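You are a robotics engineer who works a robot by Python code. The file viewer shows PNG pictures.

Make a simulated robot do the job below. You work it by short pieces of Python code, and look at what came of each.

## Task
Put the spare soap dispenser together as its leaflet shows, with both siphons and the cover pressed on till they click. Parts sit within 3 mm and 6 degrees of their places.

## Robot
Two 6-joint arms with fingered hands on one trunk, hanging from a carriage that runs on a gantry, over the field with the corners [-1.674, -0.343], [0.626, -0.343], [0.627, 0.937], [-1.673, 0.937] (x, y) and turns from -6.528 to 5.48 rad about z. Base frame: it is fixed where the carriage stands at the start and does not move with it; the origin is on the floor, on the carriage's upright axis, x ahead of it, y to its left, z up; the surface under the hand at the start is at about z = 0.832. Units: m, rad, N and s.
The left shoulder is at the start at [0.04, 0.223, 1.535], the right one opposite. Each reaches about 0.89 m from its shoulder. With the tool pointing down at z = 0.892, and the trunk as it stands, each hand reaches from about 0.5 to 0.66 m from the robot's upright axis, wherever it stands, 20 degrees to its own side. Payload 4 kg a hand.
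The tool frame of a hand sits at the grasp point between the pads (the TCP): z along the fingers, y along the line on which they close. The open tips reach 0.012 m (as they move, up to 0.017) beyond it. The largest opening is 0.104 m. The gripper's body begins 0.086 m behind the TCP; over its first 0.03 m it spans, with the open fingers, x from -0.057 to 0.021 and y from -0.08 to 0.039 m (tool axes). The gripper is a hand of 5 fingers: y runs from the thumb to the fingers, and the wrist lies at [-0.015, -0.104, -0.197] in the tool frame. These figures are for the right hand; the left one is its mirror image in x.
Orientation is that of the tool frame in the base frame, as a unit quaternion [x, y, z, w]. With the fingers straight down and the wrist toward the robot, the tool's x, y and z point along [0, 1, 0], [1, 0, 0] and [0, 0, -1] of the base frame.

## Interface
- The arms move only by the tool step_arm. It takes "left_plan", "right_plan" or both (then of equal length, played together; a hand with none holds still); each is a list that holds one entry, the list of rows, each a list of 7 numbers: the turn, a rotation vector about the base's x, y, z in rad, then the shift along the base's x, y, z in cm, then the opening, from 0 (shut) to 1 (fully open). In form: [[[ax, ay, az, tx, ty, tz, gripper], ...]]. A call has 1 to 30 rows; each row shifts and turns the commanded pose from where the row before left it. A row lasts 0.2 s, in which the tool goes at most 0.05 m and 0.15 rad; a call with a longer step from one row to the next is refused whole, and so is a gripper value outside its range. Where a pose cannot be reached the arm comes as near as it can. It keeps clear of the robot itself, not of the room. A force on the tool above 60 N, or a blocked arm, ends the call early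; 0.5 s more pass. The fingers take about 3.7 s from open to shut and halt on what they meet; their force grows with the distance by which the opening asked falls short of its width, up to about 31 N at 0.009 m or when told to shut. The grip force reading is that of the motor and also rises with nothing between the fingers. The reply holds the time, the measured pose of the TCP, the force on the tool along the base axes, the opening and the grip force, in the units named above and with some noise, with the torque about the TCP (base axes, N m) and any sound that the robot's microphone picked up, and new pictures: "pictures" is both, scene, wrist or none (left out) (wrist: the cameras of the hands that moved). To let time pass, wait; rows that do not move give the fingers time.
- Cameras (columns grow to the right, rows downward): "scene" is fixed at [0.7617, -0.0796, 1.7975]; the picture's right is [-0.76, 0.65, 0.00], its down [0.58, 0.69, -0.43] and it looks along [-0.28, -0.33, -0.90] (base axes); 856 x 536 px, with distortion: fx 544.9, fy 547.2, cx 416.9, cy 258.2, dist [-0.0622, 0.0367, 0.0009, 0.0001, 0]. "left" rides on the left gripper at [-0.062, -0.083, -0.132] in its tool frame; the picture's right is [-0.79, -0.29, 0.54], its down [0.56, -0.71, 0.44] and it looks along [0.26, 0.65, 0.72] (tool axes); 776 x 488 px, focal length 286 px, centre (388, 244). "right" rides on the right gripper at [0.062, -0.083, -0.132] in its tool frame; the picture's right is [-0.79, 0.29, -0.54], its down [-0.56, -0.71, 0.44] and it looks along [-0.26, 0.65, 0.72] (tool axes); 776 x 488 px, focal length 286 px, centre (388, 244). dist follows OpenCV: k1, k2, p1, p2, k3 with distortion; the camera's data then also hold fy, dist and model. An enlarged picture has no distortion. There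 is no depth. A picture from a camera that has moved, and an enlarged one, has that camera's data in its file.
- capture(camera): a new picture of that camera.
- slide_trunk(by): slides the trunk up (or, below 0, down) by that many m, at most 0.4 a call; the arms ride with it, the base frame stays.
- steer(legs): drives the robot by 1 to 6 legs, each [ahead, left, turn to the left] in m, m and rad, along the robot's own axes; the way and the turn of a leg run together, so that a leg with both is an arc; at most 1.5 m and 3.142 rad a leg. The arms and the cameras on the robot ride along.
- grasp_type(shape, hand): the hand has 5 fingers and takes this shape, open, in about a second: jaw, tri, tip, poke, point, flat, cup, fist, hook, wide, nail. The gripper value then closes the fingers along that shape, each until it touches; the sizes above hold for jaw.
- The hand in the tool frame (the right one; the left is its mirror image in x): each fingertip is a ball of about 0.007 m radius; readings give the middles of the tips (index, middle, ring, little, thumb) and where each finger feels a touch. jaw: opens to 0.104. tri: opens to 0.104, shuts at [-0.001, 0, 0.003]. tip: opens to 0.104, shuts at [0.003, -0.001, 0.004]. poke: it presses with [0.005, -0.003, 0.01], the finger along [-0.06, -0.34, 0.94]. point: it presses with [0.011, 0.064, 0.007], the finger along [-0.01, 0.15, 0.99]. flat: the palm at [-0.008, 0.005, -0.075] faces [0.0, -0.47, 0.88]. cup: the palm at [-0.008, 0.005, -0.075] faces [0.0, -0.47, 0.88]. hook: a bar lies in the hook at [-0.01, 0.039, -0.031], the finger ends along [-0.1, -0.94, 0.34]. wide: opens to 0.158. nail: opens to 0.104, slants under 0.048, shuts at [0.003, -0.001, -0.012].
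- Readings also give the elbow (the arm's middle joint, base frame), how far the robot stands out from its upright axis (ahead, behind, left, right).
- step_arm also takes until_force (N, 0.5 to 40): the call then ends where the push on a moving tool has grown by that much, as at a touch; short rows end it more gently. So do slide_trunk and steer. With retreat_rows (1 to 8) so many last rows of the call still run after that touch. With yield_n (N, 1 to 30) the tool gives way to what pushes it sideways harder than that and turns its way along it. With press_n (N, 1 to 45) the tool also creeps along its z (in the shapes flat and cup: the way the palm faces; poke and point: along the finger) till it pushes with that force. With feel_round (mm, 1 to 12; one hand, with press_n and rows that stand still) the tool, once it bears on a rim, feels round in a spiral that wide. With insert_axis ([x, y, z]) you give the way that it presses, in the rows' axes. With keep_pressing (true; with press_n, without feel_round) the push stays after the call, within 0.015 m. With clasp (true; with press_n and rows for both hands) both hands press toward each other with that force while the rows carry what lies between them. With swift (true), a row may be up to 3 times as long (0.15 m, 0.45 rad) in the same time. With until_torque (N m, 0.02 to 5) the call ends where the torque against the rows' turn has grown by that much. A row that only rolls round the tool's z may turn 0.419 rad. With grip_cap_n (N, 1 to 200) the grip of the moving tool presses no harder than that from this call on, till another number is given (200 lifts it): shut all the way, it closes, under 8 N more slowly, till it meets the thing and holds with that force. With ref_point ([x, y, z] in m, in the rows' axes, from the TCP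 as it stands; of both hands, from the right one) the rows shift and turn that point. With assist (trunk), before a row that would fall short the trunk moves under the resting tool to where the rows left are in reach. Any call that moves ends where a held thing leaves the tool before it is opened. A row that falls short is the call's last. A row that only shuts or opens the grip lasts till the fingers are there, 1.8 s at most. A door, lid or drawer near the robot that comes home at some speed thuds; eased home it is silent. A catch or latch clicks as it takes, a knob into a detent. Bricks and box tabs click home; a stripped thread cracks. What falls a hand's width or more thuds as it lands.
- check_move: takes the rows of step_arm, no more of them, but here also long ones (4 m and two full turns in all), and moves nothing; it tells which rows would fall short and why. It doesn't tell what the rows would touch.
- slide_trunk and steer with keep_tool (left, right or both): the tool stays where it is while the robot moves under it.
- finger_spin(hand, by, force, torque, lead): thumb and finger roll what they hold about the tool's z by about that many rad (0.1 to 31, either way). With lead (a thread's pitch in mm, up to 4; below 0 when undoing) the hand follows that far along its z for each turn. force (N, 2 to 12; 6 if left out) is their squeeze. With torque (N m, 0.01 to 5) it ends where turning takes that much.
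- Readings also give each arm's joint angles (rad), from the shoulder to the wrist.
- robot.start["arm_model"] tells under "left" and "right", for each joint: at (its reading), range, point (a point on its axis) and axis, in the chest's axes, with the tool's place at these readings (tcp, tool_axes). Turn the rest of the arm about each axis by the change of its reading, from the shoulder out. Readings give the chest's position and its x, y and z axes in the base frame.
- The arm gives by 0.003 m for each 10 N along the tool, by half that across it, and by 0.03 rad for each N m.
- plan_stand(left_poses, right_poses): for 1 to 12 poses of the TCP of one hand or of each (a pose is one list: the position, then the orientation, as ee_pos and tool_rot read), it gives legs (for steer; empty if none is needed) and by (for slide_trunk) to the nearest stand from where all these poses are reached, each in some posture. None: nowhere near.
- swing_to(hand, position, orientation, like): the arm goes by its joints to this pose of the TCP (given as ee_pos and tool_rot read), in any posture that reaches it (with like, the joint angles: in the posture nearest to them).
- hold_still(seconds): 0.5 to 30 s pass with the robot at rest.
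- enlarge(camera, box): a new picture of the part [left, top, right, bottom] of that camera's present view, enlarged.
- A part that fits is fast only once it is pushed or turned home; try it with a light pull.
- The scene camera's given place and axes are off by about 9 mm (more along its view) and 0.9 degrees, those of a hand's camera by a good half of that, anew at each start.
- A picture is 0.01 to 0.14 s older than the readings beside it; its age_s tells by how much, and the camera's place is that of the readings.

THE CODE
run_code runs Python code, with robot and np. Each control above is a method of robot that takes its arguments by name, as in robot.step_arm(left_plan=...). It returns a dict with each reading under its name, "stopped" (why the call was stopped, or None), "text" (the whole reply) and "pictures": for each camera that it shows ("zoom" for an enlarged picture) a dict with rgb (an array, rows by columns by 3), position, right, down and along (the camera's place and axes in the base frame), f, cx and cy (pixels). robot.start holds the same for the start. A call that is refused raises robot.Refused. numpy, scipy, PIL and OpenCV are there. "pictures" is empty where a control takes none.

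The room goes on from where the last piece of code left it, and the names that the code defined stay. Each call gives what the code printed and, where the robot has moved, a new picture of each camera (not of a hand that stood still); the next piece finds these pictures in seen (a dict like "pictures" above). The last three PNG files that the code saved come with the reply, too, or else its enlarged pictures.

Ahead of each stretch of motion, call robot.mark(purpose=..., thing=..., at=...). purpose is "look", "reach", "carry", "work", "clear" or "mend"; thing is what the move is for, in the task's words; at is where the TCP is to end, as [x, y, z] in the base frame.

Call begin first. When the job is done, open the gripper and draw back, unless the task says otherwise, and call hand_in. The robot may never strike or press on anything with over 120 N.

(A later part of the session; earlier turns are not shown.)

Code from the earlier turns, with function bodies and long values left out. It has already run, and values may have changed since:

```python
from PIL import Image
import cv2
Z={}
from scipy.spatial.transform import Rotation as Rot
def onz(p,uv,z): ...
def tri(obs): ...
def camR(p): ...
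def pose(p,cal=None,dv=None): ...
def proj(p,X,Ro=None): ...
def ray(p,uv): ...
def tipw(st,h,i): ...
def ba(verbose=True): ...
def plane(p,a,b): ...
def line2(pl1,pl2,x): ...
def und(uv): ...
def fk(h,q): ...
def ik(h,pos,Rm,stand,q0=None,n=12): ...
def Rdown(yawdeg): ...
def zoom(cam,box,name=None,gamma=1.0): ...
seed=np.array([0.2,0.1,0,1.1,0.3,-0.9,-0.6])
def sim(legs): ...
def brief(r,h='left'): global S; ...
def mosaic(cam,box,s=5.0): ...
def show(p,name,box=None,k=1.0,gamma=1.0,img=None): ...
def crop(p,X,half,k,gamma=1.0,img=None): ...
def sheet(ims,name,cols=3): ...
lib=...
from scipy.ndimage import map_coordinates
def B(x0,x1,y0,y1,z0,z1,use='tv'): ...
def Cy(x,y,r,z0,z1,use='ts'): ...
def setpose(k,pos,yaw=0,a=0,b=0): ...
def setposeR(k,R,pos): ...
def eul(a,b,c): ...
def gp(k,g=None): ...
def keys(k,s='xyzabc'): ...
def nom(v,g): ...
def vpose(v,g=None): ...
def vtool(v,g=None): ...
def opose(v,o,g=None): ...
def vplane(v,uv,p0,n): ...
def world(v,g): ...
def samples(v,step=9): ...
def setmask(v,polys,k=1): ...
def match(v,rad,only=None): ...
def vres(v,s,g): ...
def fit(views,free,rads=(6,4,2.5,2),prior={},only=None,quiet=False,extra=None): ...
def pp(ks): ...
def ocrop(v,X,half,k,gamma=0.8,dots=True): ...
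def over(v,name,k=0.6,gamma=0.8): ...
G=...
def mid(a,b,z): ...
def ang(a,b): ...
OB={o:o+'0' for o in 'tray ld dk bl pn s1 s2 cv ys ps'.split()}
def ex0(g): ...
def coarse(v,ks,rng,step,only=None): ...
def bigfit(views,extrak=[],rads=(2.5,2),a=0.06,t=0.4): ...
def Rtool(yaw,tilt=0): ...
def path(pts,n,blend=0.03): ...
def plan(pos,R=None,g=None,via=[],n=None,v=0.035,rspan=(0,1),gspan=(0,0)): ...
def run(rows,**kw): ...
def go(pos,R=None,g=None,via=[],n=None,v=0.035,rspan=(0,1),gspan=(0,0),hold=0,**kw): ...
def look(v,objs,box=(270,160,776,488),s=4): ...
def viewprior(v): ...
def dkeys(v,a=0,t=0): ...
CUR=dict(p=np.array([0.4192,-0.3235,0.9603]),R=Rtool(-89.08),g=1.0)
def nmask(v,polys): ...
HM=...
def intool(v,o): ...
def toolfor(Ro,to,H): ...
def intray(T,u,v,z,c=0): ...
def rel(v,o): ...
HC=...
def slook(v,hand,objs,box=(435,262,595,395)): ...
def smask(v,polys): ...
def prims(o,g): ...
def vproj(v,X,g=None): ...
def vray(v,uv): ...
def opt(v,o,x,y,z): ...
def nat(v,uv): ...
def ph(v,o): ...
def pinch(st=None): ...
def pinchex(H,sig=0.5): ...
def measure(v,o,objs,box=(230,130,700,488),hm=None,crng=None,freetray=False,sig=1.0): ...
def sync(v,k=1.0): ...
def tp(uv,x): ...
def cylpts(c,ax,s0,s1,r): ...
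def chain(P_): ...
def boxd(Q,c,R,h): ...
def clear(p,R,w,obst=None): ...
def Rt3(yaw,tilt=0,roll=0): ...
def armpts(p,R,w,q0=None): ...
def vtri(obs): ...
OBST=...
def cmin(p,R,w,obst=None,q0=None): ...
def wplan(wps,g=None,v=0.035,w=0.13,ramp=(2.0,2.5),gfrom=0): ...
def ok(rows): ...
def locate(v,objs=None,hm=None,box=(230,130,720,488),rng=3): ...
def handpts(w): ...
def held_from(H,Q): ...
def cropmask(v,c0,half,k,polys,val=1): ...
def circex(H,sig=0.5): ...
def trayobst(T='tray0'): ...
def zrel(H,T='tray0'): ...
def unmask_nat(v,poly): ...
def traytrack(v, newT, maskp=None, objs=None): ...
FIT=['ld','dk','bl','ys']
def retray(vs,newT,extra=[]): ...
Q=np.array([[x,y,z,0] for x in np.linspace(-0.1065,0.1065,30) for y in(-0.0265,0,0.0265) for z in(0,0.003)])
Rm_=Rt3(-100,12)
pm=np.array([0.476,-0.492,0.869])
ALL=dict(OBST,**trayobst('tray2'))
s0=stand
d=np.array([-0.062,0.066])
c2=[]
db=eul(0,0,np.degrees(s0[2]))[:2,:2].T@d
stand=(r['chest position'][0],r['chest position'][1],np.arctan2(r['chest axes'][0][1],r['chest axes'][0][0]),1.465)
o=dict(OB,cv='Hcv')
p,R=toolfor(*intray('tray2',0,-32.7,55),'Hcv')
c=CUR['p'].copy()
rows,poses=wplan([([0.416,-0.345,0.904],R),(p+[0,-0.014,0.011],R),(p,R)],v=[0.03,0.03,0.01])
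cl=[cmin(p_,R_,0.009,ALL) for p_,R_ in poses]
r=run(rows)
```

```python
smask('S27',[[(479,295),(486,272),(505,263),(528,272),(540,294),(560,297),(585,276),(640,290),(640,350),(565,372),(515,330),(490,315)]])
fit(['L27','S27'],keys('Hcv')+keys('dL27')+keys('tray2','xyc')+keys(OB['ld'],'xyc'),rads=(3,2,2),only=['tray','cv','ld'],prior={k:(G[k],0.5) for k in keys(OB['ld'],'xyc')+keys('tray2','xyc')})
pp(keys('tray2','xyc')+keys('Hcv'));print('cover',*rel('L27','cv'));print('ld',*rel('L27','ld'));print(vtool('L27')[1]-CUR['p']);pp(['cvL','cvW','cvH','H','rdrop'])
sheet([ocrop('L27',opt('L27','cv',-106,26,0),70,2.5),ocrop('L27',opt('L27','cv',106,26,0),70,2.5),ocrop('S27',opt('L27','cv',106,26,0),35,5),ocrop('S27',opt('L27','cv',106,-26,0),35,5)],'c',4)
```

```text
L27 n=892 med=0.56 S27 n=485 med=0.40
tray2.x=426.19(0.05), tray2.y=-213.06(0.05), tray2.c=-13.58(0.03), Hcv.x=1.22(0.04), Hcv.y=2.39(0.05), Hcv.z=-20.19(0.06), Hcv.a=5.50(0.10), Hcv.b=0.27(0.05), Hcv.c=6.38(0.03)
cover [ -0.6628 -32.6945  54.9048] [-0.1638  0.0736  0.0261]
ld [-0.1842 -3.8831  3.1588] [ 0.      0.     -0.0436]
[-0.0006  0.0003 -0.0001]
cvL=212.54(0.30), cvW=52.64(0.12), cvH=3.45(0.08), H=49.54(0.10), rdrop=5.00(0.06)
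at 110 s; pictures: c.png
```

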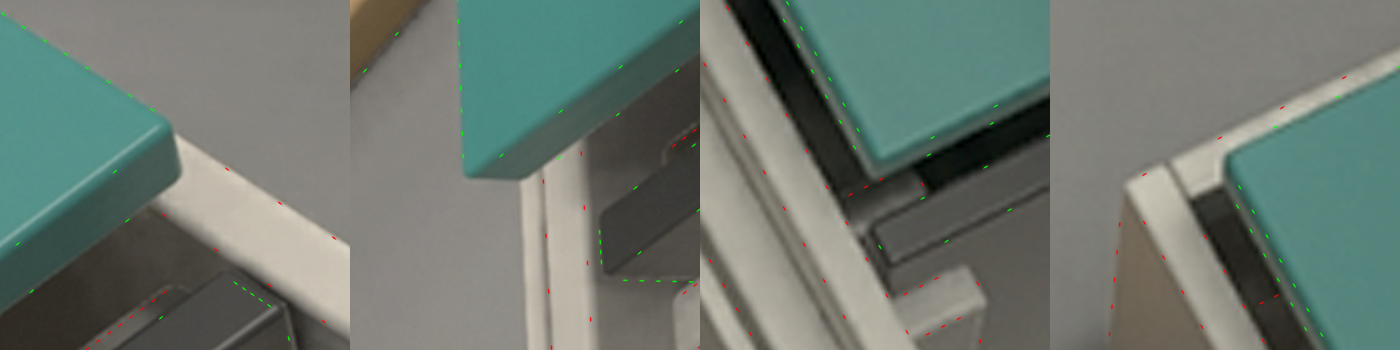

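```python
sync('L27',1.0)
p,R=toolfor(*intray('tray2',0,-32.45,41.5),'Hcv')
rows=plan(p,R,via=[[p[0],p[1],CUR['p'][2]-0.0015]],n=8,v=0.003,rspan=(0,0.3));ok(rows)
robot.mark(purpose='work',thing='cover',at=[float(a) for a in p])
r=run(rows,until_force=9);print(r['left_fingertips']);print(zrel('Hcv','tray2'))
measure('L28','cv',o,box=(230,130,776,488),hm=HM)
slook('S28','L28',o)
sheet([ocrop('L28',opt('L28','cv',-106,26,0),70,2.5),ocrop('L28',opt('L28','cv',-106,-26,0),70,2.5),ocrop('S28',opt('L28','cv',106,26,0),35,5),ocrop('S28',opt('L28','cv',106,-26,0),35,5)],'c',4)
```

```text
t 111.9 stop None pos [0.4164, -0.245, 0.8829] yaw -110.10 z [-0.0144 -0.0928 -0.9956] F [-1.7, 2.2, 5.6] T [-0.05, 0.02, 0.02] w 0.0082 ff 16.0
   left_touch [[-0.0068, 0.0063, 0.0027], [0.0084, 0.0035, 0.0033], None, None, [-0.0007, -0.007, 0.0032]]
   left joints allow a turn about the tool's z of [1.92, -0.524]
   heard snap
   rows 8 meas-cmd mm [-0.6 -0.5  3.1] deg [ 0.08 -0.21 -0.1 ]
[[-0.0062, 0.0105, 0.0024], [0.0103, 0.0091, 0.004], [0.0272, -0.0034, -0.0657], [0.0429, -0.0076, -0.0706], [0.0005, -0.012, 0.0019]]
[ -0.4 -33.   44.6]
coarse L28 [ 0.   0.  -0.5] 0.418 (median 0.149)
L28 n=1316 med=0.59
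Hcv.x=1.04(0.04), Hcv.y=2.22(0.05), Hcv.z=-19.60(0.06), Hcv.a=5.33(0.10), Hcv.b=0.31(0.05), Hcv.c=6.43(0.04)
rel [ -0.1565 -33.0019  44.9865] [ 0.0617 -0.15    0.0866] tool-cmd [-0.15 -0.52  2.88]
at 112 s; pictures: scene, left, c.png
```

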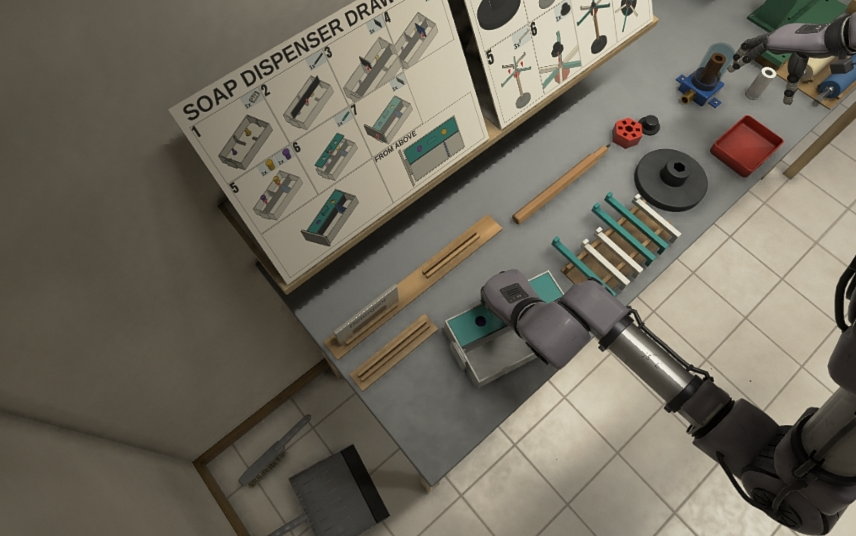

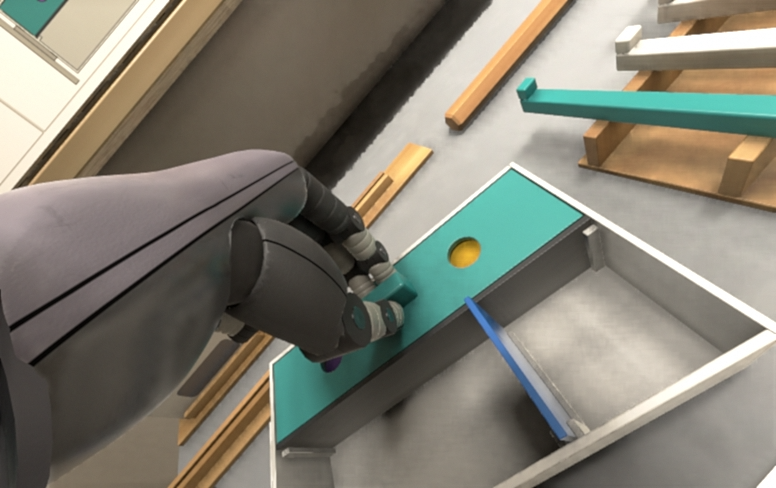

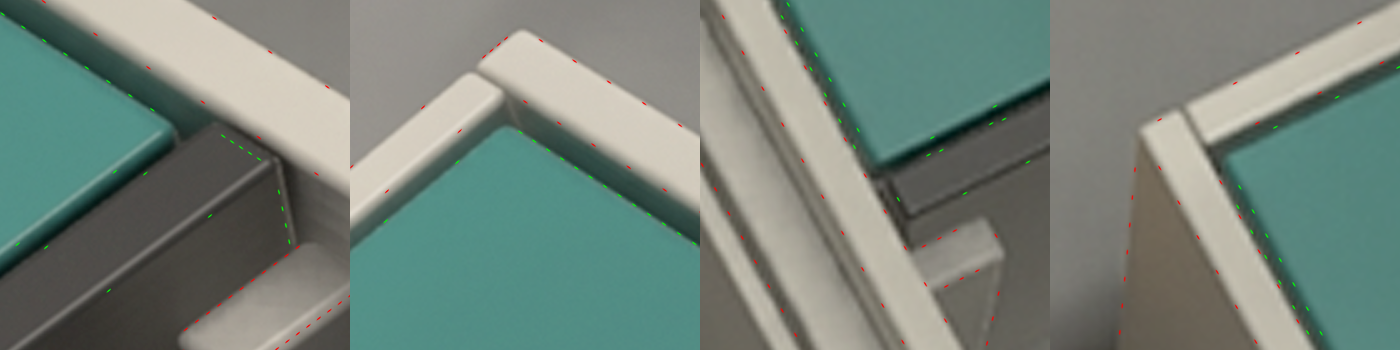

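```python
r=run([[0,0,0,0,0.02,0.27,0],[0,0,0,0,0,0.16,0]]+[[0]*7]*3);print(zrel('Hcv','tray2'))
zoom('scene',[380,105,490,195],'fa2')
```

```text
t 113.0 stop None pos [0.4167, -0.2441, 0.8838] yaw -109.99 z [-0.0139 -0.0908 -0.9958] F [0.0, -0.4, -1.7] T [-0.05, 0.02, 0.01] w 0.0081 ff 15.9
   left_mean force [-0.15, -0.52, -2.11]
   left_touch [[-0.007, 0.0059, 0.0029], [0.0089, 0.0038, 0.0043], None, None, [0.0005, -0.0076, 0.003]]
   right_mean force [0.38, -0.01, 0.17]
   left joints allow a turn about the tool's z of [1.92, -0.524]
   rows 5 meas-cmd mm [-0.3  0.2 -0.3] deg [ 0.2  -0.22  0.01]
[ -0.5 -32.1  46.1]
at 113 s; pictures: scene, fa2.png
```

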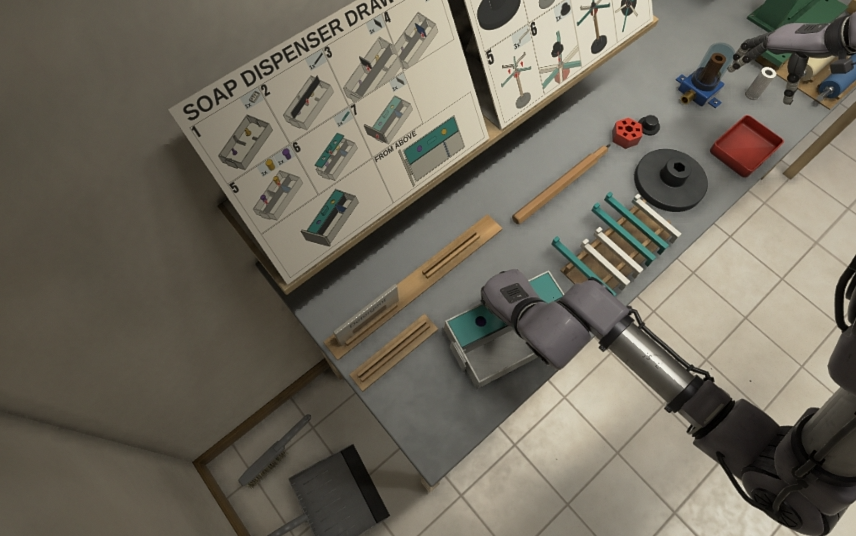

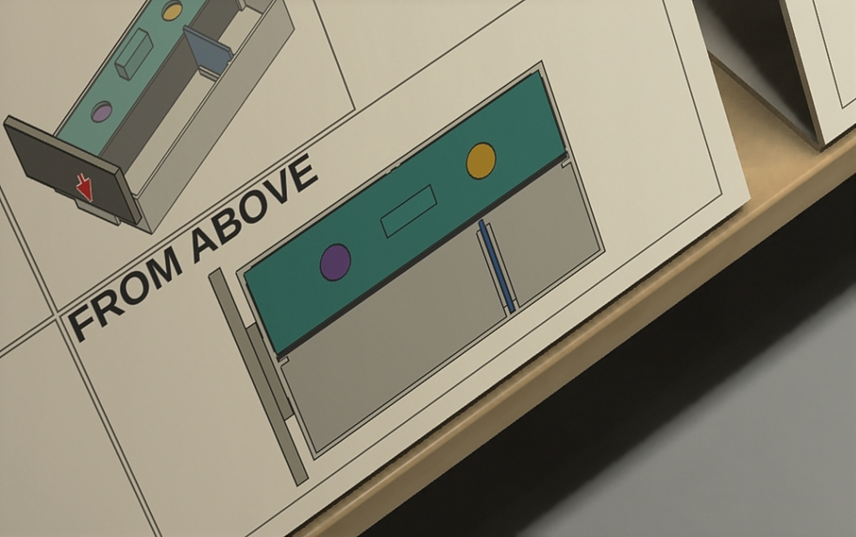

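```python
Hm=cv2.getPerspectiveTransform(np.float32([(236,270),(542,60.5),(605,251),(314.5,460)]),np.float32([(110,-62.5),(-110,-62.5),(-110,62.5),(110,62.5)]))
print(cv2.perspectiveTransform(np.float32([[(208.5,275),(220,267),(307.5,478.5),(296.5,486),(245,328),(254,322),(284,421),(294,414)]]),Hm)[0].round(1).tolist())
gimg=Z['fa2']['rgb'].astype(float).mean(2);Hi=np.linalg.inv(Hm);us=np.arange(100,132,0.1)
for vv in ((10,25),(40,55)):
    pr=np.mean([map_coordinates(gimg,cv2.perspectiveTransform(np.c_[us,np.full_like(us,v_)][None],Hi)[0].T[::-1],order=3) for v_ in np.arange(*vv,1.5)],0)
    print([round(us[i],1) for i in range(5,len(us)-5) if pr[i]==pr[i-5:i+6].min() and pr[max(0,i-15):i+15].max()-pr[i]>15])
robot.mark(purpose='clear',thing='cover',at=[float(a) for a in CUR['p']+[0,0,0.03]])
r=run([[0,0,0,0,0,-0.08,0],[0]*6+[0.2]])
setposeR('cv1',*intray('tray2',0,-32.8,45));OB['cv']='cv1';FIT.append('cv')
pp(keys('pn0')+['pnL','pnT','pnH'])
pnR,pnt=gp('pn0');Rg=Rt3(G['pn0.c']-96,5);pg=pnt+[0,0,0.0632]-Rg@[0.001,-0.0007,0.0033];c=CUR['p'].copy();Rc=CUR['R'].copy()
rows,poses=wplan([(c+[0.003,-0.002,0.028],Rc),(pg+[-0.05,0.04,0.045],Rg),(pg+[0,0.001,0.025],Rg),(pg,Rg)],g=0.24,v=[0.018,0.04,0.028,0.011],gfrom=2);ok(rows)
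cl=[cmin(p_,R_,0.025,ALL) for p_,R_ in poses];print(len(rows),np.round(cl));assert min(cl)>4
robot.mark(purpose='reach',thing='front panel',at=[float(a) for a in pg])
r=run(rows);print(r['left_fingertips'])
locate('L29',{k:OB[k] for k in('s1','s2','pn')},box=(230,130,776,488));ph('L29','pn')
over('L29','o1',0.3,0.7)
```

```text
[[125.80000305175781, -69.30000305175781], [117.9000015258789, -69.30000305175781], [118.19999694824219, 69.5999984741211], [126.0999984741211, 69.4000015258789], [118.0999984741211, -30.700000762939453], [111.9000015258789, -30.600000381469727], [118.0, 30.600000381469727], [110.80000305175781, 30.700000762939453]]
[np.float64(107.6), np.float64(111.1), np.float64(118.0), np.float64(125.9)]
[np.float64(107.4), np.float64(110.4), np.float64(118.0), np.float64(125.8)]
t 114.7 stop None pos [0.4174, -0.2453, 0.8841] yaw -110.10 z [-0.014  -0.0908 -0.9958] F [0.1, 0.0, 0.1] T [-0.03, -0.02, 0.02] w 0.0214 ff 0.0
   left joints allow a turn about the tool's z of [1.92, -0.524]
   rows 2 meas-cmd mm [ 0.4 -1.   0.8] deg [ 0.2  -0.23 -0.1 ]
pn0.x=617.26(0.34), pn0.y=-400.53(0.35), pn0.z=823.12(0.18), pn0.a=-0.08(0.10), pn0.b=0.00(0.00), pn0.c=0.18(0.09), pnL=137.81(0.23), pnT=7.57(0.09), pnH=70.77(0.18)
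14 [ 9. 22. 38. 46. 49. 51. 46. 35. 28. 20. 12.  7.  7.  7.]
t 117.8 stop None pos [0.6169, -0.4016, 0.8887] yaw -95.85 z [-0.0103 -0.0835 -0.9965] F [-0.6, -0.9, 0.3] T [0.0, 0.01, -0.01] w 0.0255 ff 0.2
   left joints allow a turn about the tool's z of [1.222, -2.618]
   rows 14 meas-cmd mm [ 0.7 -0.8 -1. ] deg [ 0.18  0.08 -0.03]
[[-0.0068, 0.0193, 0.0041], [0.0101, 0.0205, 0.0041], [0.0256, -0.0069, -0.0551], [0.0418, -0.0087, -0.0621], [-0.0005, -0.02, 0.0028]]
coarse L29 [0.  0.5 0. ] 0.346 (median 0.086)
L29 n=599 med=0.44
tool-cmd [ 0.4  -0.48 -0.06]
in tool [  0.6    6.38 -66.18] [ 4.67 -0.56  6.12] tool-cmd [ 0.4  -0.48 -0.06]
at 118 s; pictures: scene, left, o1.png
```

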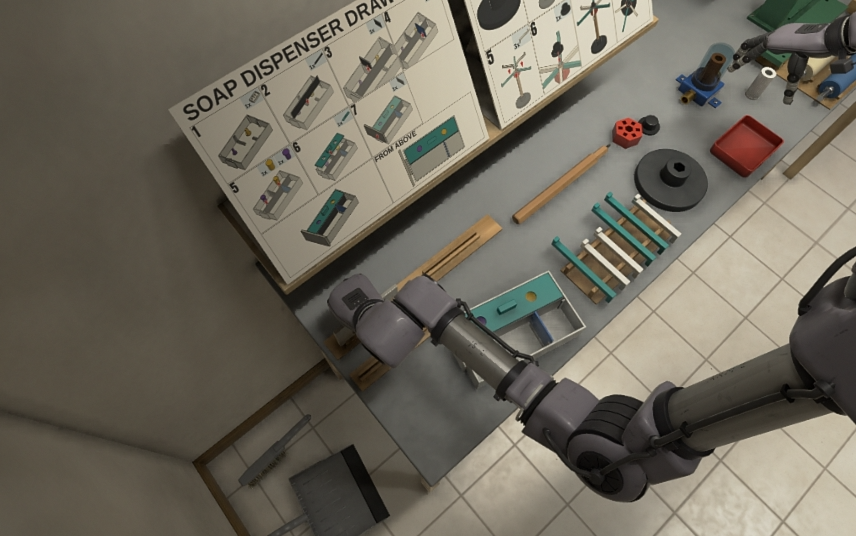

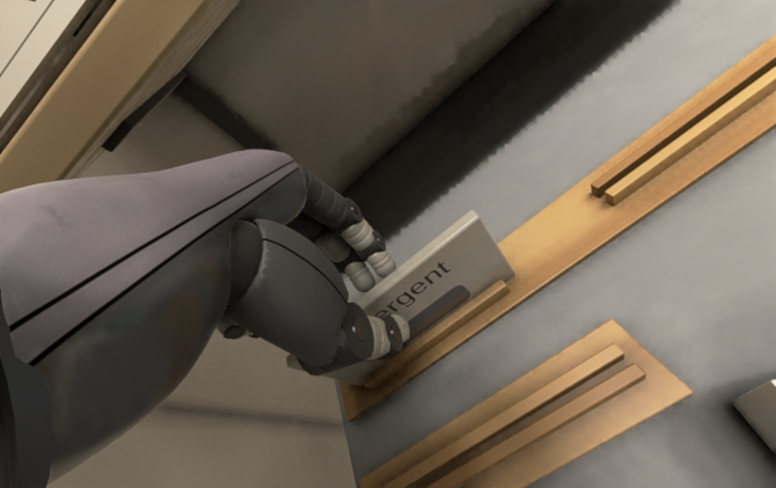

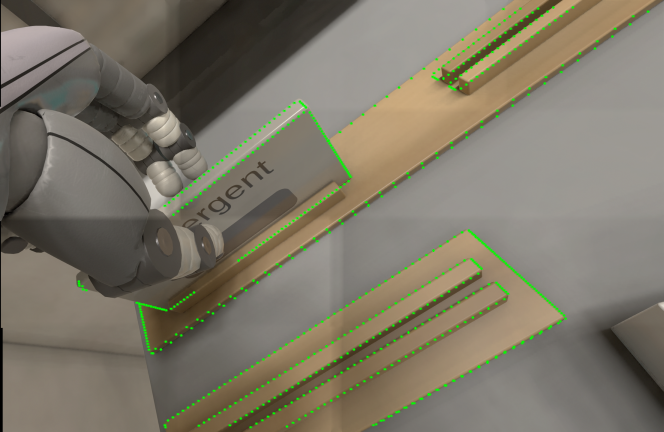

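```python
src=lib[lib.index('def samples'):lib.index('def setmask')]
src=src.replace("l=np.zeros(3);l[a]=sa;l[b]=sb;segs.append((l,ax))","""l=np.zeros(3);l[a]=sa;l[b]=sb
                        if 'r' in use:
                            rr_=G['pnr']/1e3;ci=l*(h-rr_);d_=cl-ci;d_[ax]=0;n_=np.cross(np.eye(3)[ax],d_);n_/=np.linalg.norm(n_)
                            if n_@l<0: n_=-n_
                            if n_[a]*sa<-0.02 or n_[b]*sb<-0.02: continue
                            l=(ci+rr_*n_)/h
                        segs.append((l,ax))""").replace("vis&=~((tn<tf)&(tf>0))","vis&=~((tn<tf)&(tf>0)&((I!=j)|('r' not in use)))")
exec(src)
_prims1=prims
def prims(o,g):
    if o=='pn': return [B(-g['pnL']/2,g['pnL']/2,-g['pnT']/2,g['pnT']/2,0,g['pnH'],'tvbr'),B(-30.6,30.6,-g['pnT']/2-6.8,-g['pnT']/2,0,48,'')]
    return _prims1(o,g)
G0=dict(G)
for rr in (1.0,1.5,2.0,2.5):
    G.update(G0);G['pnr']=rr
    fit(['S0','R0','L0','L2','L3','L8','L13','L29'],['pnL','pnT','pnH']+keys('pn0','xyc'),rads=(5,3,2),only=['pn']);pp(['pnr','pnL','pnT','pnH']+keys('pn0','xyc'))
G.update(G0);G['pnr']=1.5
traytrack('S29','tray3',maskp=[[(435,285),(470,305),(490,328),(535,350),(595,385),(595,395),(480,395),(435,335)]])
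Image.new('RGB',(8,8)).save('c.png')
```

```text
numpy/_core/fromnumeric.py:3860: RuntimeWarning: Mean of empty slice.
  return _methods._mean(a, axis=axis, dtype=dtype,
numpy/_core/_methods.py:144: RuntimeWarning: invalid value encountered in scalar divide
  ret = ret.dtype.type(ret / rcount)
S0 n=71 med=0.25 R0 n=89 med=0.25 L0 n=15 med=0.16 L2 n=8 med=0.54 L3 n=65 med=0.57 L8 n=0 med=nan L13 n=36 med=0.15 L29 n=86 med=0.48
pnr=1.00(0.00), pnL=138.19(0.13), pnT=8.27(0.11), pnH=70.10(0.39), pn0.x=617.35(0.07), pn0.y=-400.54(0.06), pn0.c=0.15(0.06)
S0 n=71 med=0.26 R0 n=90 med=0.44 L0 n=16 med=0.17 L2 n=9 med=0.69 L3 n=61 med=0.60 L8 n=0 med=nan L13 n=36 med=0.11 L29 n=86 med=0.47
pnr=1.50(0.00), pnL=138.38(0.13), pnT=8.58(0.11), pnH=70.10(0.38), pn0.x=617.37(0.07), pn0.y=-400.52(0.06), pn0.c=0.14(0.06)
S0 n=71 med=0.23 R0 n=90 med=0.76 L0 n=16 med=0.16 L2 n=9 med=0.75 L3 n=63 med=0.65 L8 n=0 med=nan L13 n=36 med=0.16 L29 n=85 med=0.51
pnr=2.00(0.00), pnL=138.55(0.14), pnT=8.89(0.11), pnH=70.19(0.39), pn0.x=617.38(0.07), pn0.y=-400.48(0.06), pn0.c=0.14(0.06)
S0 n=71 med=0.25 R0 n=90 med=1.07 L0 n=16 med=0.11 L2 n=9 med=0.79 L3 n=57 med=0.67 L8 n=0 med=nan L13 n=36 med=0.16 L29 n=85 med=0.42
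pnr=2.50(0.00), pnL=138.72(0.14), pnT=9.20(0.11), pnH=70.27(0.38), pn0.x=617.39(0.07), pn0.y=-400.44(0.06), pn0.c=0.14(0.06)
S29 n=297 med=0.11
tray moved [0.17 0.41 0.  ] -0.01
at 118 s; pictures: c.png
```

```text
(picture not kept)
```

```python
G['pnr']=0.7
fit(['S0','R0','L0','L2','L3','L13','L29'],['pnL','pnT','pnH']+keys('pn0','xyc'),rads=(5,3,2),only=['pn'],quiet=True);pp(['pnL','pnT','pnH'])
sync('L29',0.7)
r=run([[0]*7],grip_cap_n=20);print(r['left_fingertips'])
assert sum(t is not None for t in r['left_touch'])==3
setposeR('Hpn',*intool('L29','pn'));o=dict(OB,pn='Hpn')
Q=np.array([[x,y,z,0] for x in np.linspace(-0.0695,0.0695,20) for y in(-0.011 if abs(x)<0.033 else -0.004,0.004) for z in(0,0.035,0.048)]);HELD=held_from('Hpn',Q)
p,R=toolfor(*intray('tray3',122.3,0,58,-90),'Hpn');c=CUR['p'].copy();Rc=CUR['R'].copy()
rows,poses=wplan([(c+[0,0,0.024],Rc),(c+[-0.004,0.02,0.055],Rt3(-105,5)),(p+[0.015,-0.015,0.012],Rt3(-193,5)),(p,R)],v=[0.012,0.022,0.03,0.01],w=0.14);ok(rows)
OBS2=dict(shelf=OBST['shelf'],leaf=OBST['leaf'],**trayobst('tray3'))
cl=[cmin(p_,R_,0.006,OBS2) for p_,R_ in poses];print(len(rows),np.round(cl));HELD=None;assert min(cl)>7
robot.mark(purpose='carry',thing='front panel',at=[float(p[0]),float(p[1]),0.885])
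r=run(rows);print(r['left_fingertips'],r['left_joint angles'])
measure('L30','pn',o,box=(230,130,740,488),hm=HC,crng=('yabc',[4,4,2,4],[0.5,1,1,1]),sig=3);print(pinch(),pinchex('Hpn',1)(G))
over('L30','o1',0.35,0.7)
```

```text
pnL=137.97(0.14), pnT=7.88(0.10), pnH=71.65(0.15)
t 119.7 stop None pos [0.6169, -0.4012, 0.8883] yaw -95.85 z [-0.0103 -0.0835 -0.9965] F [-0.7, 0.3, 0.8] T [-0.04, 0.0, -0.01] w 0.0031 ff 20.4
   left_mean force [-0.13, 0.03, -0.01]
   left_touch [[-0.0064, 0.0025, 0.0029], [0.0096, 0.0011, 0.0028], None, None, [0.001, -0.0061, 0.0034]]
   right_mean force [-0.2, 0.02, 0.16]
   left joints allow a turn about the tool's z of [1.222, -2.618]
   rows 1 meas-cmd mm [ 0.4 -0.  -1.3] deg [0.03 0.06 0.07]
[[-0.006, 0.0066, 0.0042], [0.0105, 0.0059, 0.0038], [0.0261, -0.0071, -0.0611], [0.0416, -0.009, -0.0666], [-0.0001, -0.0093, 0.0016]]
20 [32. 26. 19. 23. 33. 41. 36. 29. 28. 27. 27. 27. 28. 28. 29. 27. 22. 14. 10.  9.]
t 124.1 stop None pos [0.5456, -0.2416, 0.9432] yaw 160.28 z [-0.0783  0.028  -0.9965] F [0.4, 0.6, -0.2] T [0.02, -0.02, 0.01] w 0.0031 ff 19.8
   left_touch [[-0.0067, 0.0029, 0.0023], [0.0087, 0.0012, 0.0032], None, None, [0.0001, -0.0062, 0.0032]]
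   left joints allow a turn about the tool's z of [0.175, -4.014]
   rows 20 meas-cmd mm [ 1.2 -1.   0.7] deg [-0.04  0.09  0.13]
[[-0.006, 0.0066, 0.0042], [0.0105, 0.0059, 0.0038], [0.0272, -0.0051, -0.0652], [0.0429, -0.0081, -0.0696], [-0.0001, -0.0093, 0.0016]] [0.054, 0.564, 0.0, 1.583, 1.272, -1.854, -1.794]
coarse L30 [0. 1. 0.] 0.474 (median 0.196)
coarse L30 [-1. -1. -1.  2.] 0.309 (median 0.078)
L30 n=1019 med=0.40
Hpn.x=-0.17(0.07), Hpn.y=7.00(0.07), Hpn.z=-63.96(0.13), Hpn.a=3.82(0.09), Hpn.b=-0.38(0.11), Hpn.c=6.92(0.08)
rel [123.7755   1.1598  60.7312] [ -0.8771   0.2915 -89.1679] tool-cmd [0.83 0.24 0.57]
[ 0.0001  0.0015 -0.0028] [-1.4243]
at 124 s; pictures: scene, left, c.png, o1.png
```

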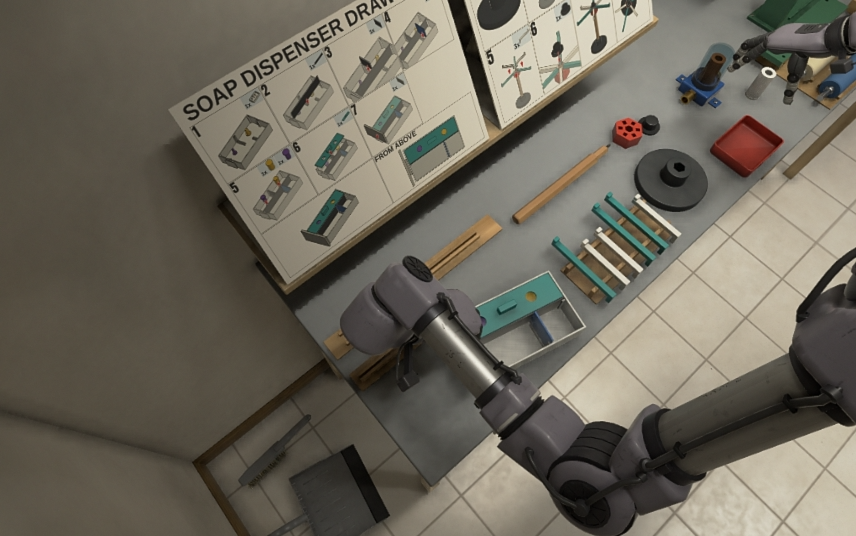

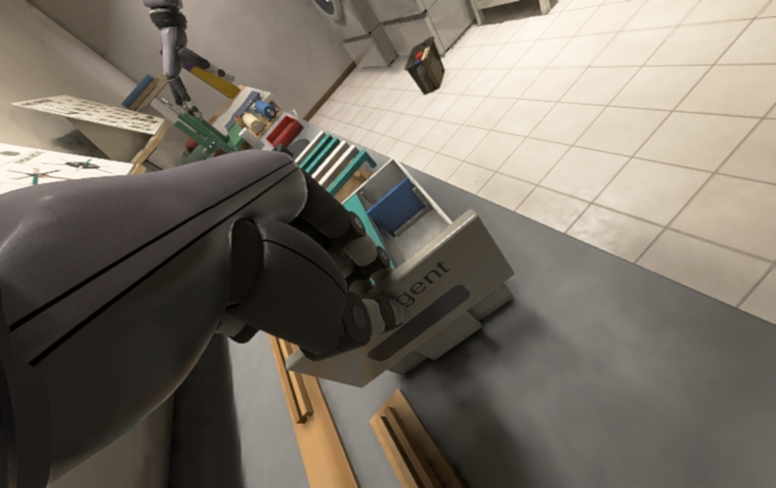

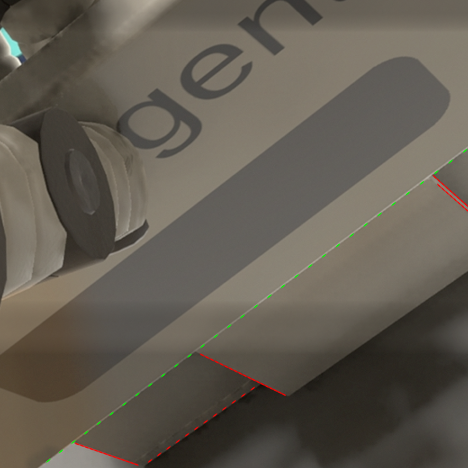

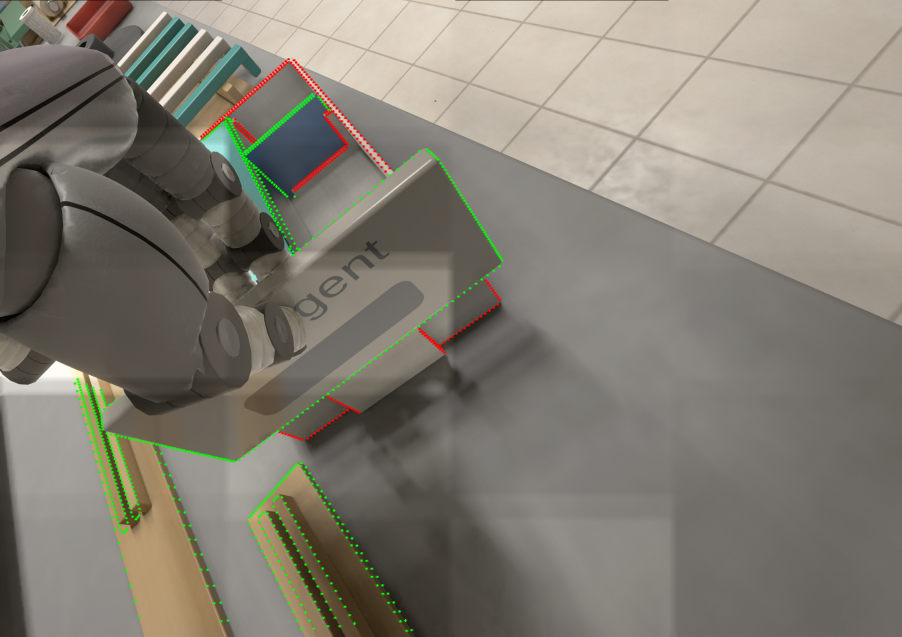

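```python
ims=[]
for v,hf in (('S0',20),('R0',20),('L29',32),('L30',40)):
    for x,z in((-69,70),(-69,0),(69,70),(69,0)): ims.append(ocrop(v,opt(v,'pn',x,2,z),hf,130/hf,0.6))
sheet(ims,'c',4)
for v in('S0','R0','L0','L3','L13','L18','L29','L30'):
    s=match(v,6,['pn']);out=[]
    key=[tuple(np.where(np.abs(l)>0.93,np.sign(l),0)) for l in s['L']];cen_=vproj(v,opt(v,'pn',0,0,35))
    grp=np.round(np.degrees(np.arctan2(s['t'][:,1],s['t'][:,0])),0)
    for g_ in np.unique(grp):
        k=grp==g_
        if k.sum()>3: out.append('%s:%.1f/%d'%(np.round(s['L'][k].mean(0),1).tolist(),np.median(s['off'][k]*np.sign(((s['uv'][k]-cen_)*s['n'][k]).sum(1))),k.sum()))
    print(v,*out)
```

```text
S0 [1.0, -0.9, 0.0]:1.4/8 [-1.0, 0.9, 0.0]:1.3/8 [-0.0, -0.0, 0.0]:-1.1/91
R0 [-0.0, -1.0, 1.0]:-0.3/29 [0.0, 1.0, -1.0]:0.0/28 [1.0, 1.0, -0.0]:-0.7/16 [-1.0, -1.0, -0.0]:0.5/16
L0 [1.0, 0.9, -0.6]:0.0/15
L3 [-1.0, -1.0, -0.0]:0.3/43 [-1.0, 0.0, -1.0]:2.7/4 [0.0, 1.0, -1.0]:2.7/48 [1.0, 1.0, -0.8]:-1.5/6
L13 [-1.0, -0.9, -0.0]:-0.1/32 [-0.9, 1.0, -1.0]:-1.0/4
L18 [-1.0, 1.0, -0.3]:1.4/29 [1.0, 0.0, -1.0]:3.4/7 [-0.0, 1.0, -1.0]:2.0/48 [-0.3, -0.9, 1.0]:5.3/26 [1.0, -0.9, 0.0]:4.1/50
L29 [1.0, 1.0, -0.3]:-0.3/17 [-1.0, 0.9, 0.0]:-1.6/31 [1.0, 0.2, 1.0]:4.3/4 [-0.4, -1.0, 1.0]:0.4/29 [-0.1, 1.0, -1.0]:0.0/38
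L30 [1.0, 1.0, -0.0]:-0.4/43 [-1.0, 0.9, 0.0]:0.1/38 [-1.0, 0.0, 1.0]:3.1/6 [1.0, 0.0, 1.0]:0.6/6 [-0.4, -1.0, 1.0]:-0.6/22 [0.0, 1.0, -1.0]:-0.0/50
at 124 s; pictures: c.png
```

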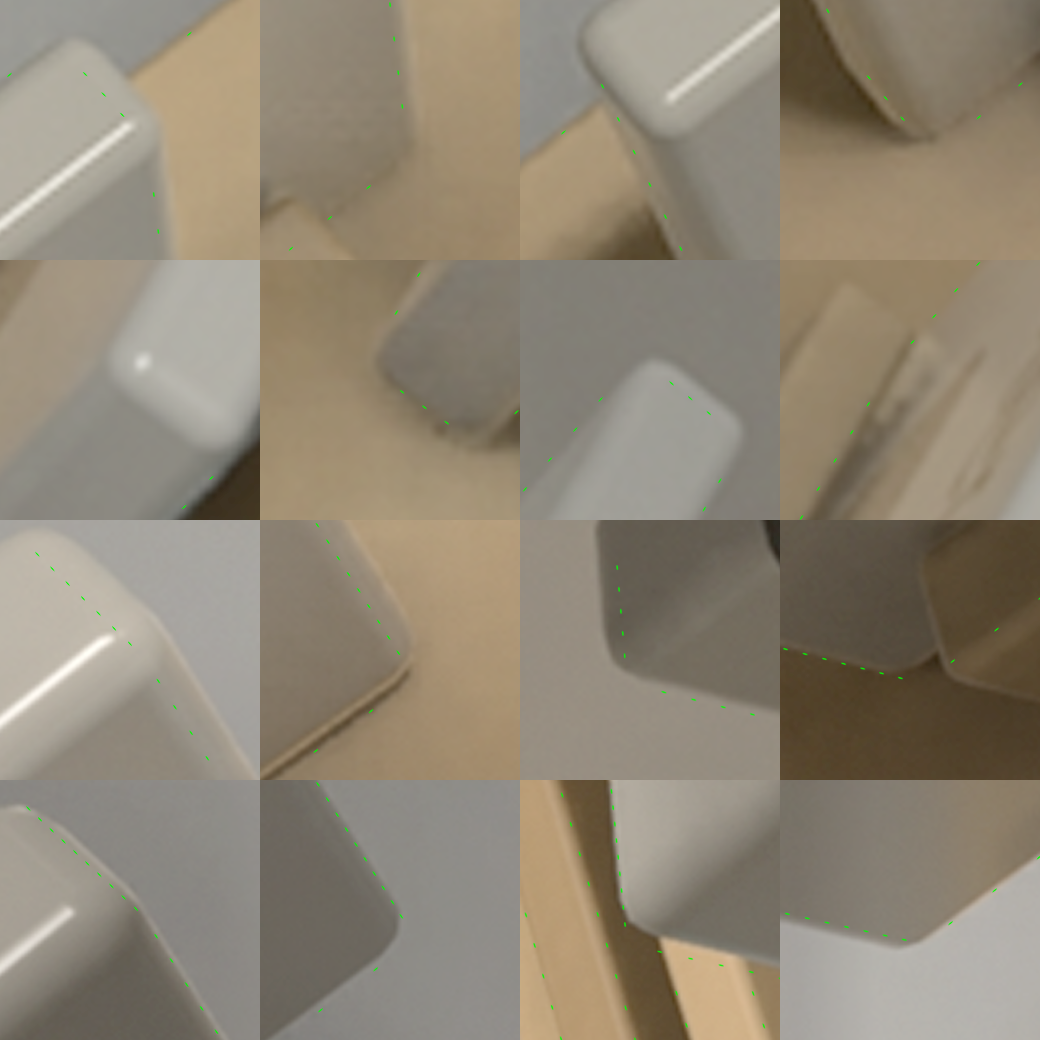

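```python
G.update(pnL=139.0,pnT=8.0,pnr=1.3,pnH=71.6)
fit(['S0','R0','L0','L2','L3','L13','L29'],['pnH']+keys('pn0','xyac'),rads=(3,2,2),only=['pn']);pp(['pnH']+keys('pn0'))
ph('L29','pn');setposeR('Hpn',*intool('L29','pn'));H0={k:G[k] for k in keys('Hpn')}
coarse('L30',keys('Hpn','yabc'),[1.5,1.5,1,2],[0.25,0.5,0.25,0.5],only=['pn'])
fit(['L30'],keys('Hpn'),rads=(5,3,2),only=['pn']);pp(keys('Hpn'));print(rel('L30','pn'),pinchex('Hpn',1)(G))
fit(['L30'],keys('Hpn'),rads=(3,2),only=['pn'],prior={'Hpn.z':(H0['Hpn.z']+0.3,0.3)},extra=pinchex('Hpn',0.3));pp(keys('Hpn'));print(rel('L30','pn'),pinchex('Hpn',1)(G))
fit(['L30'],keys('dL30'),rads=(3,2),only=['tray']);print(rel('L30','pn'));pp(keys('dL30'))
ims=[]
for v,hf in (('L29',32),('L30',40)):
    for x,z in((-69,70),(-69,0),(69,70),(69,0)): ims.append(ocrop(v,opt(v,'pn',x,2,z),hf,130/hf,0.6))
sheet(ims,'c',4)
```

```text
S0 n=74 med=0.77 R0 n=94 med=0.45 L0 n=15 med=0.17 L2 n=8 med=0.30 L3 n=71 med=0.53 L13 n=44 med=1.36 L29 n=121 med=0.39
pnH=72.46(0.13), pn0.x=616.84(0.05), pn0.y=-400.29(0.05), pn0.z=823.12(0.18), pn0.a=-0.21(0.08), pn0.b=0.00(0.00), pn0.c=0.30(0.04)
in tool [  0.16   6.57 -66.17] [ 4.54 -0.57  6.24] tool-cmd [  72.2  -160.75  -52.9 ]
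coarse L30 [-0.25 -0.5   0.    1.  ] 0.418 (median 0.132)
L30 n=166 med=0.37
Hpn.x=0.21(0.06), Hpn.y=6.71(0.06), Hpn.z=-65.20(0.12), Hpn.a=3.98(0.08), Hpn.b=-0.42(0.10), Hpn.c=6.97(0.07)
(array([123.3386,   0.8247,  59.5218]), array([ -0.7147,   0.2566, -89.1175])) [-0.8237]
L30 n=165 med=0.45
Hpn.x=0.56(0.09), Hpn.y=6.56(0.07), Hpn.z=-65.68(0.14), Hpn.a=4.22(0.08), Hpn.b=-0.91(0.11), Hpn.c=7.22(0.07)
(array([123.1203,   0.4943,  59.0559]), array([ -0.4726,  -0.2044, -88.8258])) [-0.3381]
L30 n=319 med=0.38
(array([122.9643,   0.4607,  58.9563]), array([ -0.483 ,  -0.2621, -88.8374]))
dL30.x=-0.06(0.10), dL30.y=0.33(0.10), dL30.z=-0.28(0.19), dL30.a=-0.03(0.04), dL30.b=-0.05(0.04), dL30.c=-0.01(0.03)
at 124 s; pictures: c.png
```

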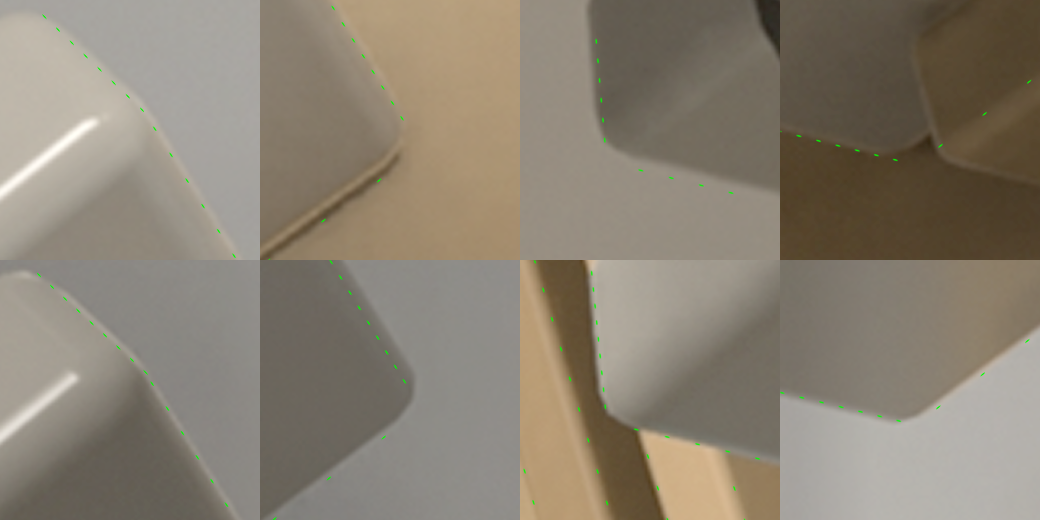

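```python
setpose('Hpn',[0.00038,0.00663,-0.0655],7.05,4.1,-0.6)
sync('L30',0.9);print(rel('L30','pn'))
p,R=toolfor(*intray('tray3',121.95,0,-0.5,-90),'Hpn')
rows=plan(p,R,via=[[p[0],p[1],CUR['p'][2]-0.004]],n=15,v=0.006,rspan=(0,0.25));ok(rows)
r=run(rows,until_force=4.5);print(r['left_fingertips']);print(zrel('Hpn','tray3'))
Image.new('RGB',(8,8)).save('c.png')
```

```text
(array([123.0652,   0.6306,  59.1312]), array([ -0.6065,   0.0286, -89.0307]))
t 127.8 stop stopped in row 15 (left hand): the force on the tool changed by as much as was asked; the commanded pose now lies on the row's line, as far along as the tool got pos [0.5434, -0.2396, 0.8864] yaw 159.28 z [-0.0703  0.0243 -0.9972] F [0.3, 0.2, 1.5] T [-0.02, -0.03, -0.03] w 0.0031 ff 19.8
   left_touch [[-0.0069, 0.0035, 0.0028], [0.0089, 0.0009, 0.0031], None, None, [-0.0002, -0.0066, 0.0027]]
   left joints allow a turn about the tool's z of [0.349, -4.363]
   stopped in row 15 (left hand) the force on the tool changed by as much as was asked; the commanded pose now lies on the row's line, as far along as the tool got
   rows 15 meas-cmd mm [0.2 0.8 3.1] deg [-0.15  0.19 -0.04]
[[-0.0065, 0.0074, 0.0038], [0.0105, 0.0059, 0.0038], [0.0272, -0.0051, -0.0652], [0.0429, -0.0081, -0.0696], [-0.0001, -0.0093, 0.0016]]
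[121.8   0.6   2.6]
at 128 s; pictures: scene, left, c.png
```

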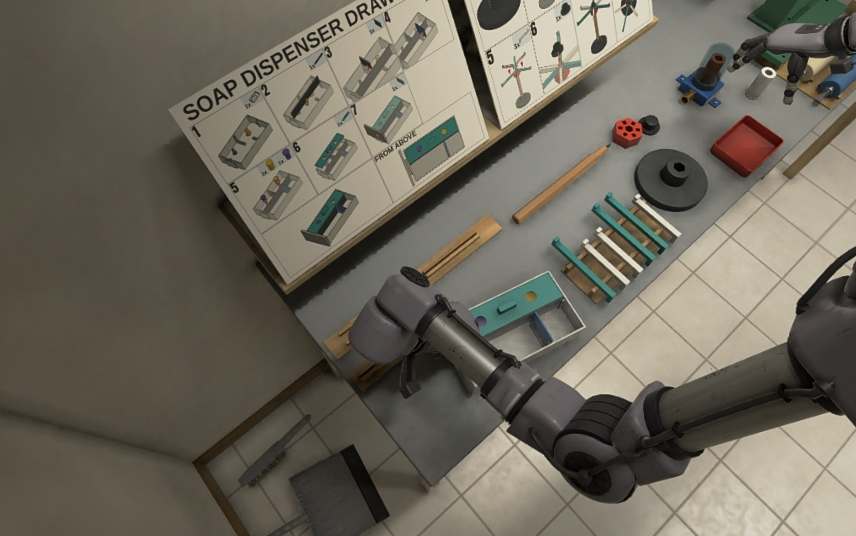

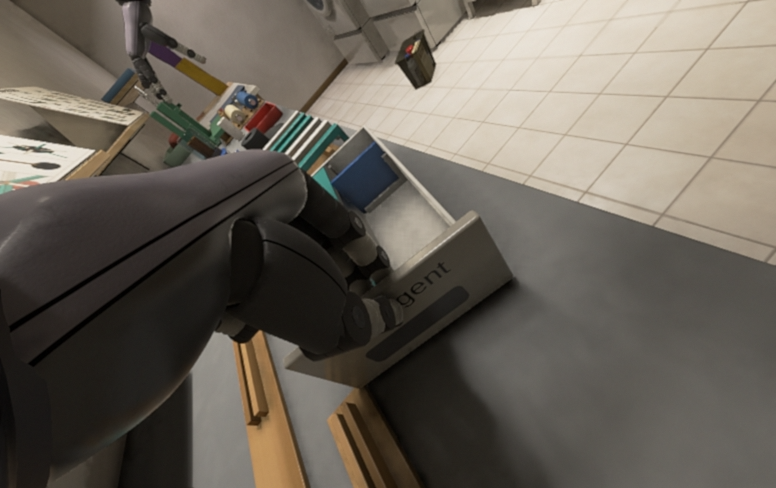

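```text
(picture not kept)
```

```python
CUR['p'][2]=r['left_ee_pos'][2]-0.0007
measure('L31','pn',o,box=(230,110,620,488),hm=HC,crng=('yzb',[1,2,3],[0.5,0.5,0.25]),sig=1)
R2,t2=gp('s20');print('stand corner',t2+R2@np.array([-G['s2L']/2,G['s2T']/2,G['s2H']])/1e3)
for x in(-69.5,69.5):
    for y in(-4,4): print(x,y,opt('L31','pn',x,y,0))
print(G['zt'])
sheet([ocrop('L31',opt('L31','pn',66,4,0),90,3,0.5,dots=False),ocrop('L31',opt('L31','pn',-66,4,0),90,3,0.5,dots=False)],'c',2)
```

```text
coarse L31 [0.  0.  0.5] 0.493 (median 0.191)
coarse L31 [ 1.  2. -2.] 0.334 (median 0.137)
L31 n=869 med=0.41
Hpn.x=0.53(0.60), Hpn.y=7.22(0.21), Hpn.z=-63.86(0.65), Hpn.a=3.76(0.19), Hpn.b=-3.12(0.25), Hpn.c=7.41(0.13)
rel [122.3721   0.4549   5.3365] [ -0.4638  -2.6619 -89.4583] tool-cmd [0.09 0.88 1.87]
stand corner [ 0.5269 -0.3066  0.8231]
-69.5 -4 [ 0.5572 -0.1724  0.8202]
-69.5 4 [ 0.565  -0.1742  0.8201]
69.5 -4 [ 0.5258 -0.3077  0.8266]
69.5 4 [ 0.5336 -0.3095  0.8265]
818.0244788570852
at 128 s; pictures: c.png
```

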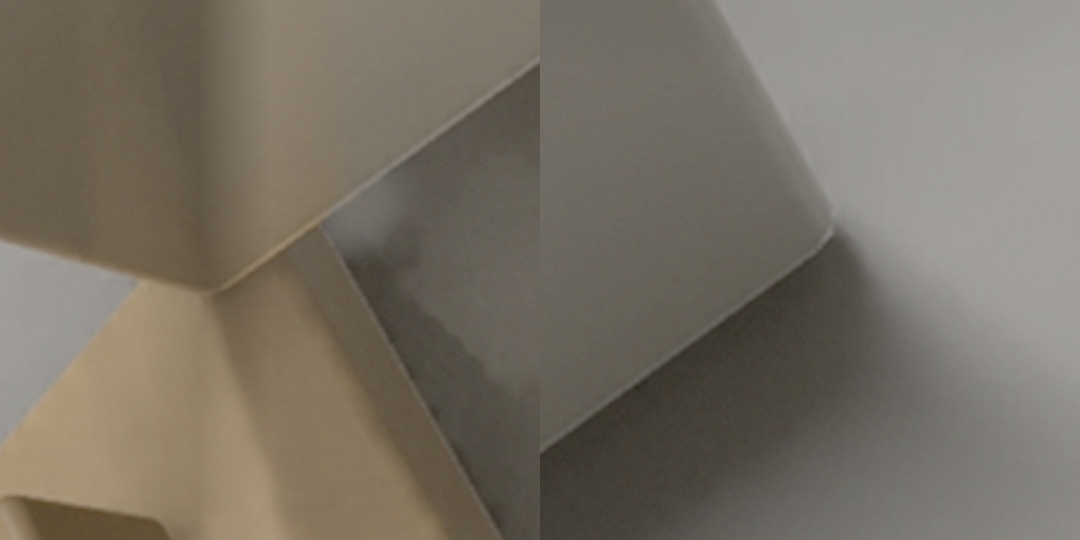

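```python
Rtr,_=gp('tray3');pn_=CUR['p']+Rtr[:,1]*0.0075
robot.mark(purpose='mend',thing='front panel',at=[float(pn_[0]),float(pn_[1]),0.884])
r=go(pn_,eul(0,0,2.0)@CUR['R'],n=5,v=0.003,until_force=8)
setpose('Hpn',[0.00038,0.00663,-0.0655],7.05,4.1,-1.0)
traytrack('S32','tray4',maskp=[[(435,290),(470,305),(478,325),(525,355),(595,385),(595,395),(435,395)]])
o=dict(OB,pn='Hpn')
measure('L32','pn',o,box=(230,110,620,488),hm=HC,crng=('xbc',[3,3,2],[0.5,0.25,0.5]),sig=0.7)
for x in(-69.5,69.5): print(x,opt('L32','pn',x,4,0))
sheet([ocrop('L32',opt('L32','pn',66,4,0),90,2.5,0.5),ocrop('L32',opt('L32','pn',-66,4,0),90,2.5,0.5)],'c',2)
```

```text
t 129.0 stop None pos [0.5447, -0.234, 0.8873] yaw 161.11 z [-0.0702  0.026  -0.9972] F [0.3, -0.6, -0.6] T [0.0, 0.0, 0.01] w 0.0024 ff 19.8
   left_touch [[-0.0066, 0.003, 0.0038], [0.0097, 0.001, 0.0032], None, None, [0.0003, -0.0057, 0.0033]]
   left joints allow a turn about the tool's z of [0.349, -4.363]
   rows 5 meas-cmd mm [-0.3 -0.9  1.6] deg [ 0.06  0.13 -0.24]
S32 n=310 med=0.12
tray moved [1.35 2.76 0.  ] 1.39
coarse L32 [ 0.5  0.5 -0.5] 0.500 (median 0.193)
coarse L32 [ 1.5 -1.   0. ] 0.349 (median 0.119)
L32 n=902 med=0.50
Hpn.x=2.04(0.08), Hpn.y=7.11(0.07), Hpn.z=-65.61(0.14), Hpn.a=4.40(0.07), Hpn.b=-2.35(0.12), Hpn.c=6.92(0.08)
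rel [121.8532  -0.4006   3.3883] [  0.2285  -1.7331 -89.7221] tool-cmd [ 0.21 -0.4   1.67]
-69.5 [ 0.565  -0.1689  0.8193]
69.5 [ 0.5363 -0.3048  0.8235]
at 129 s; pictures: scene, left, c.png
```

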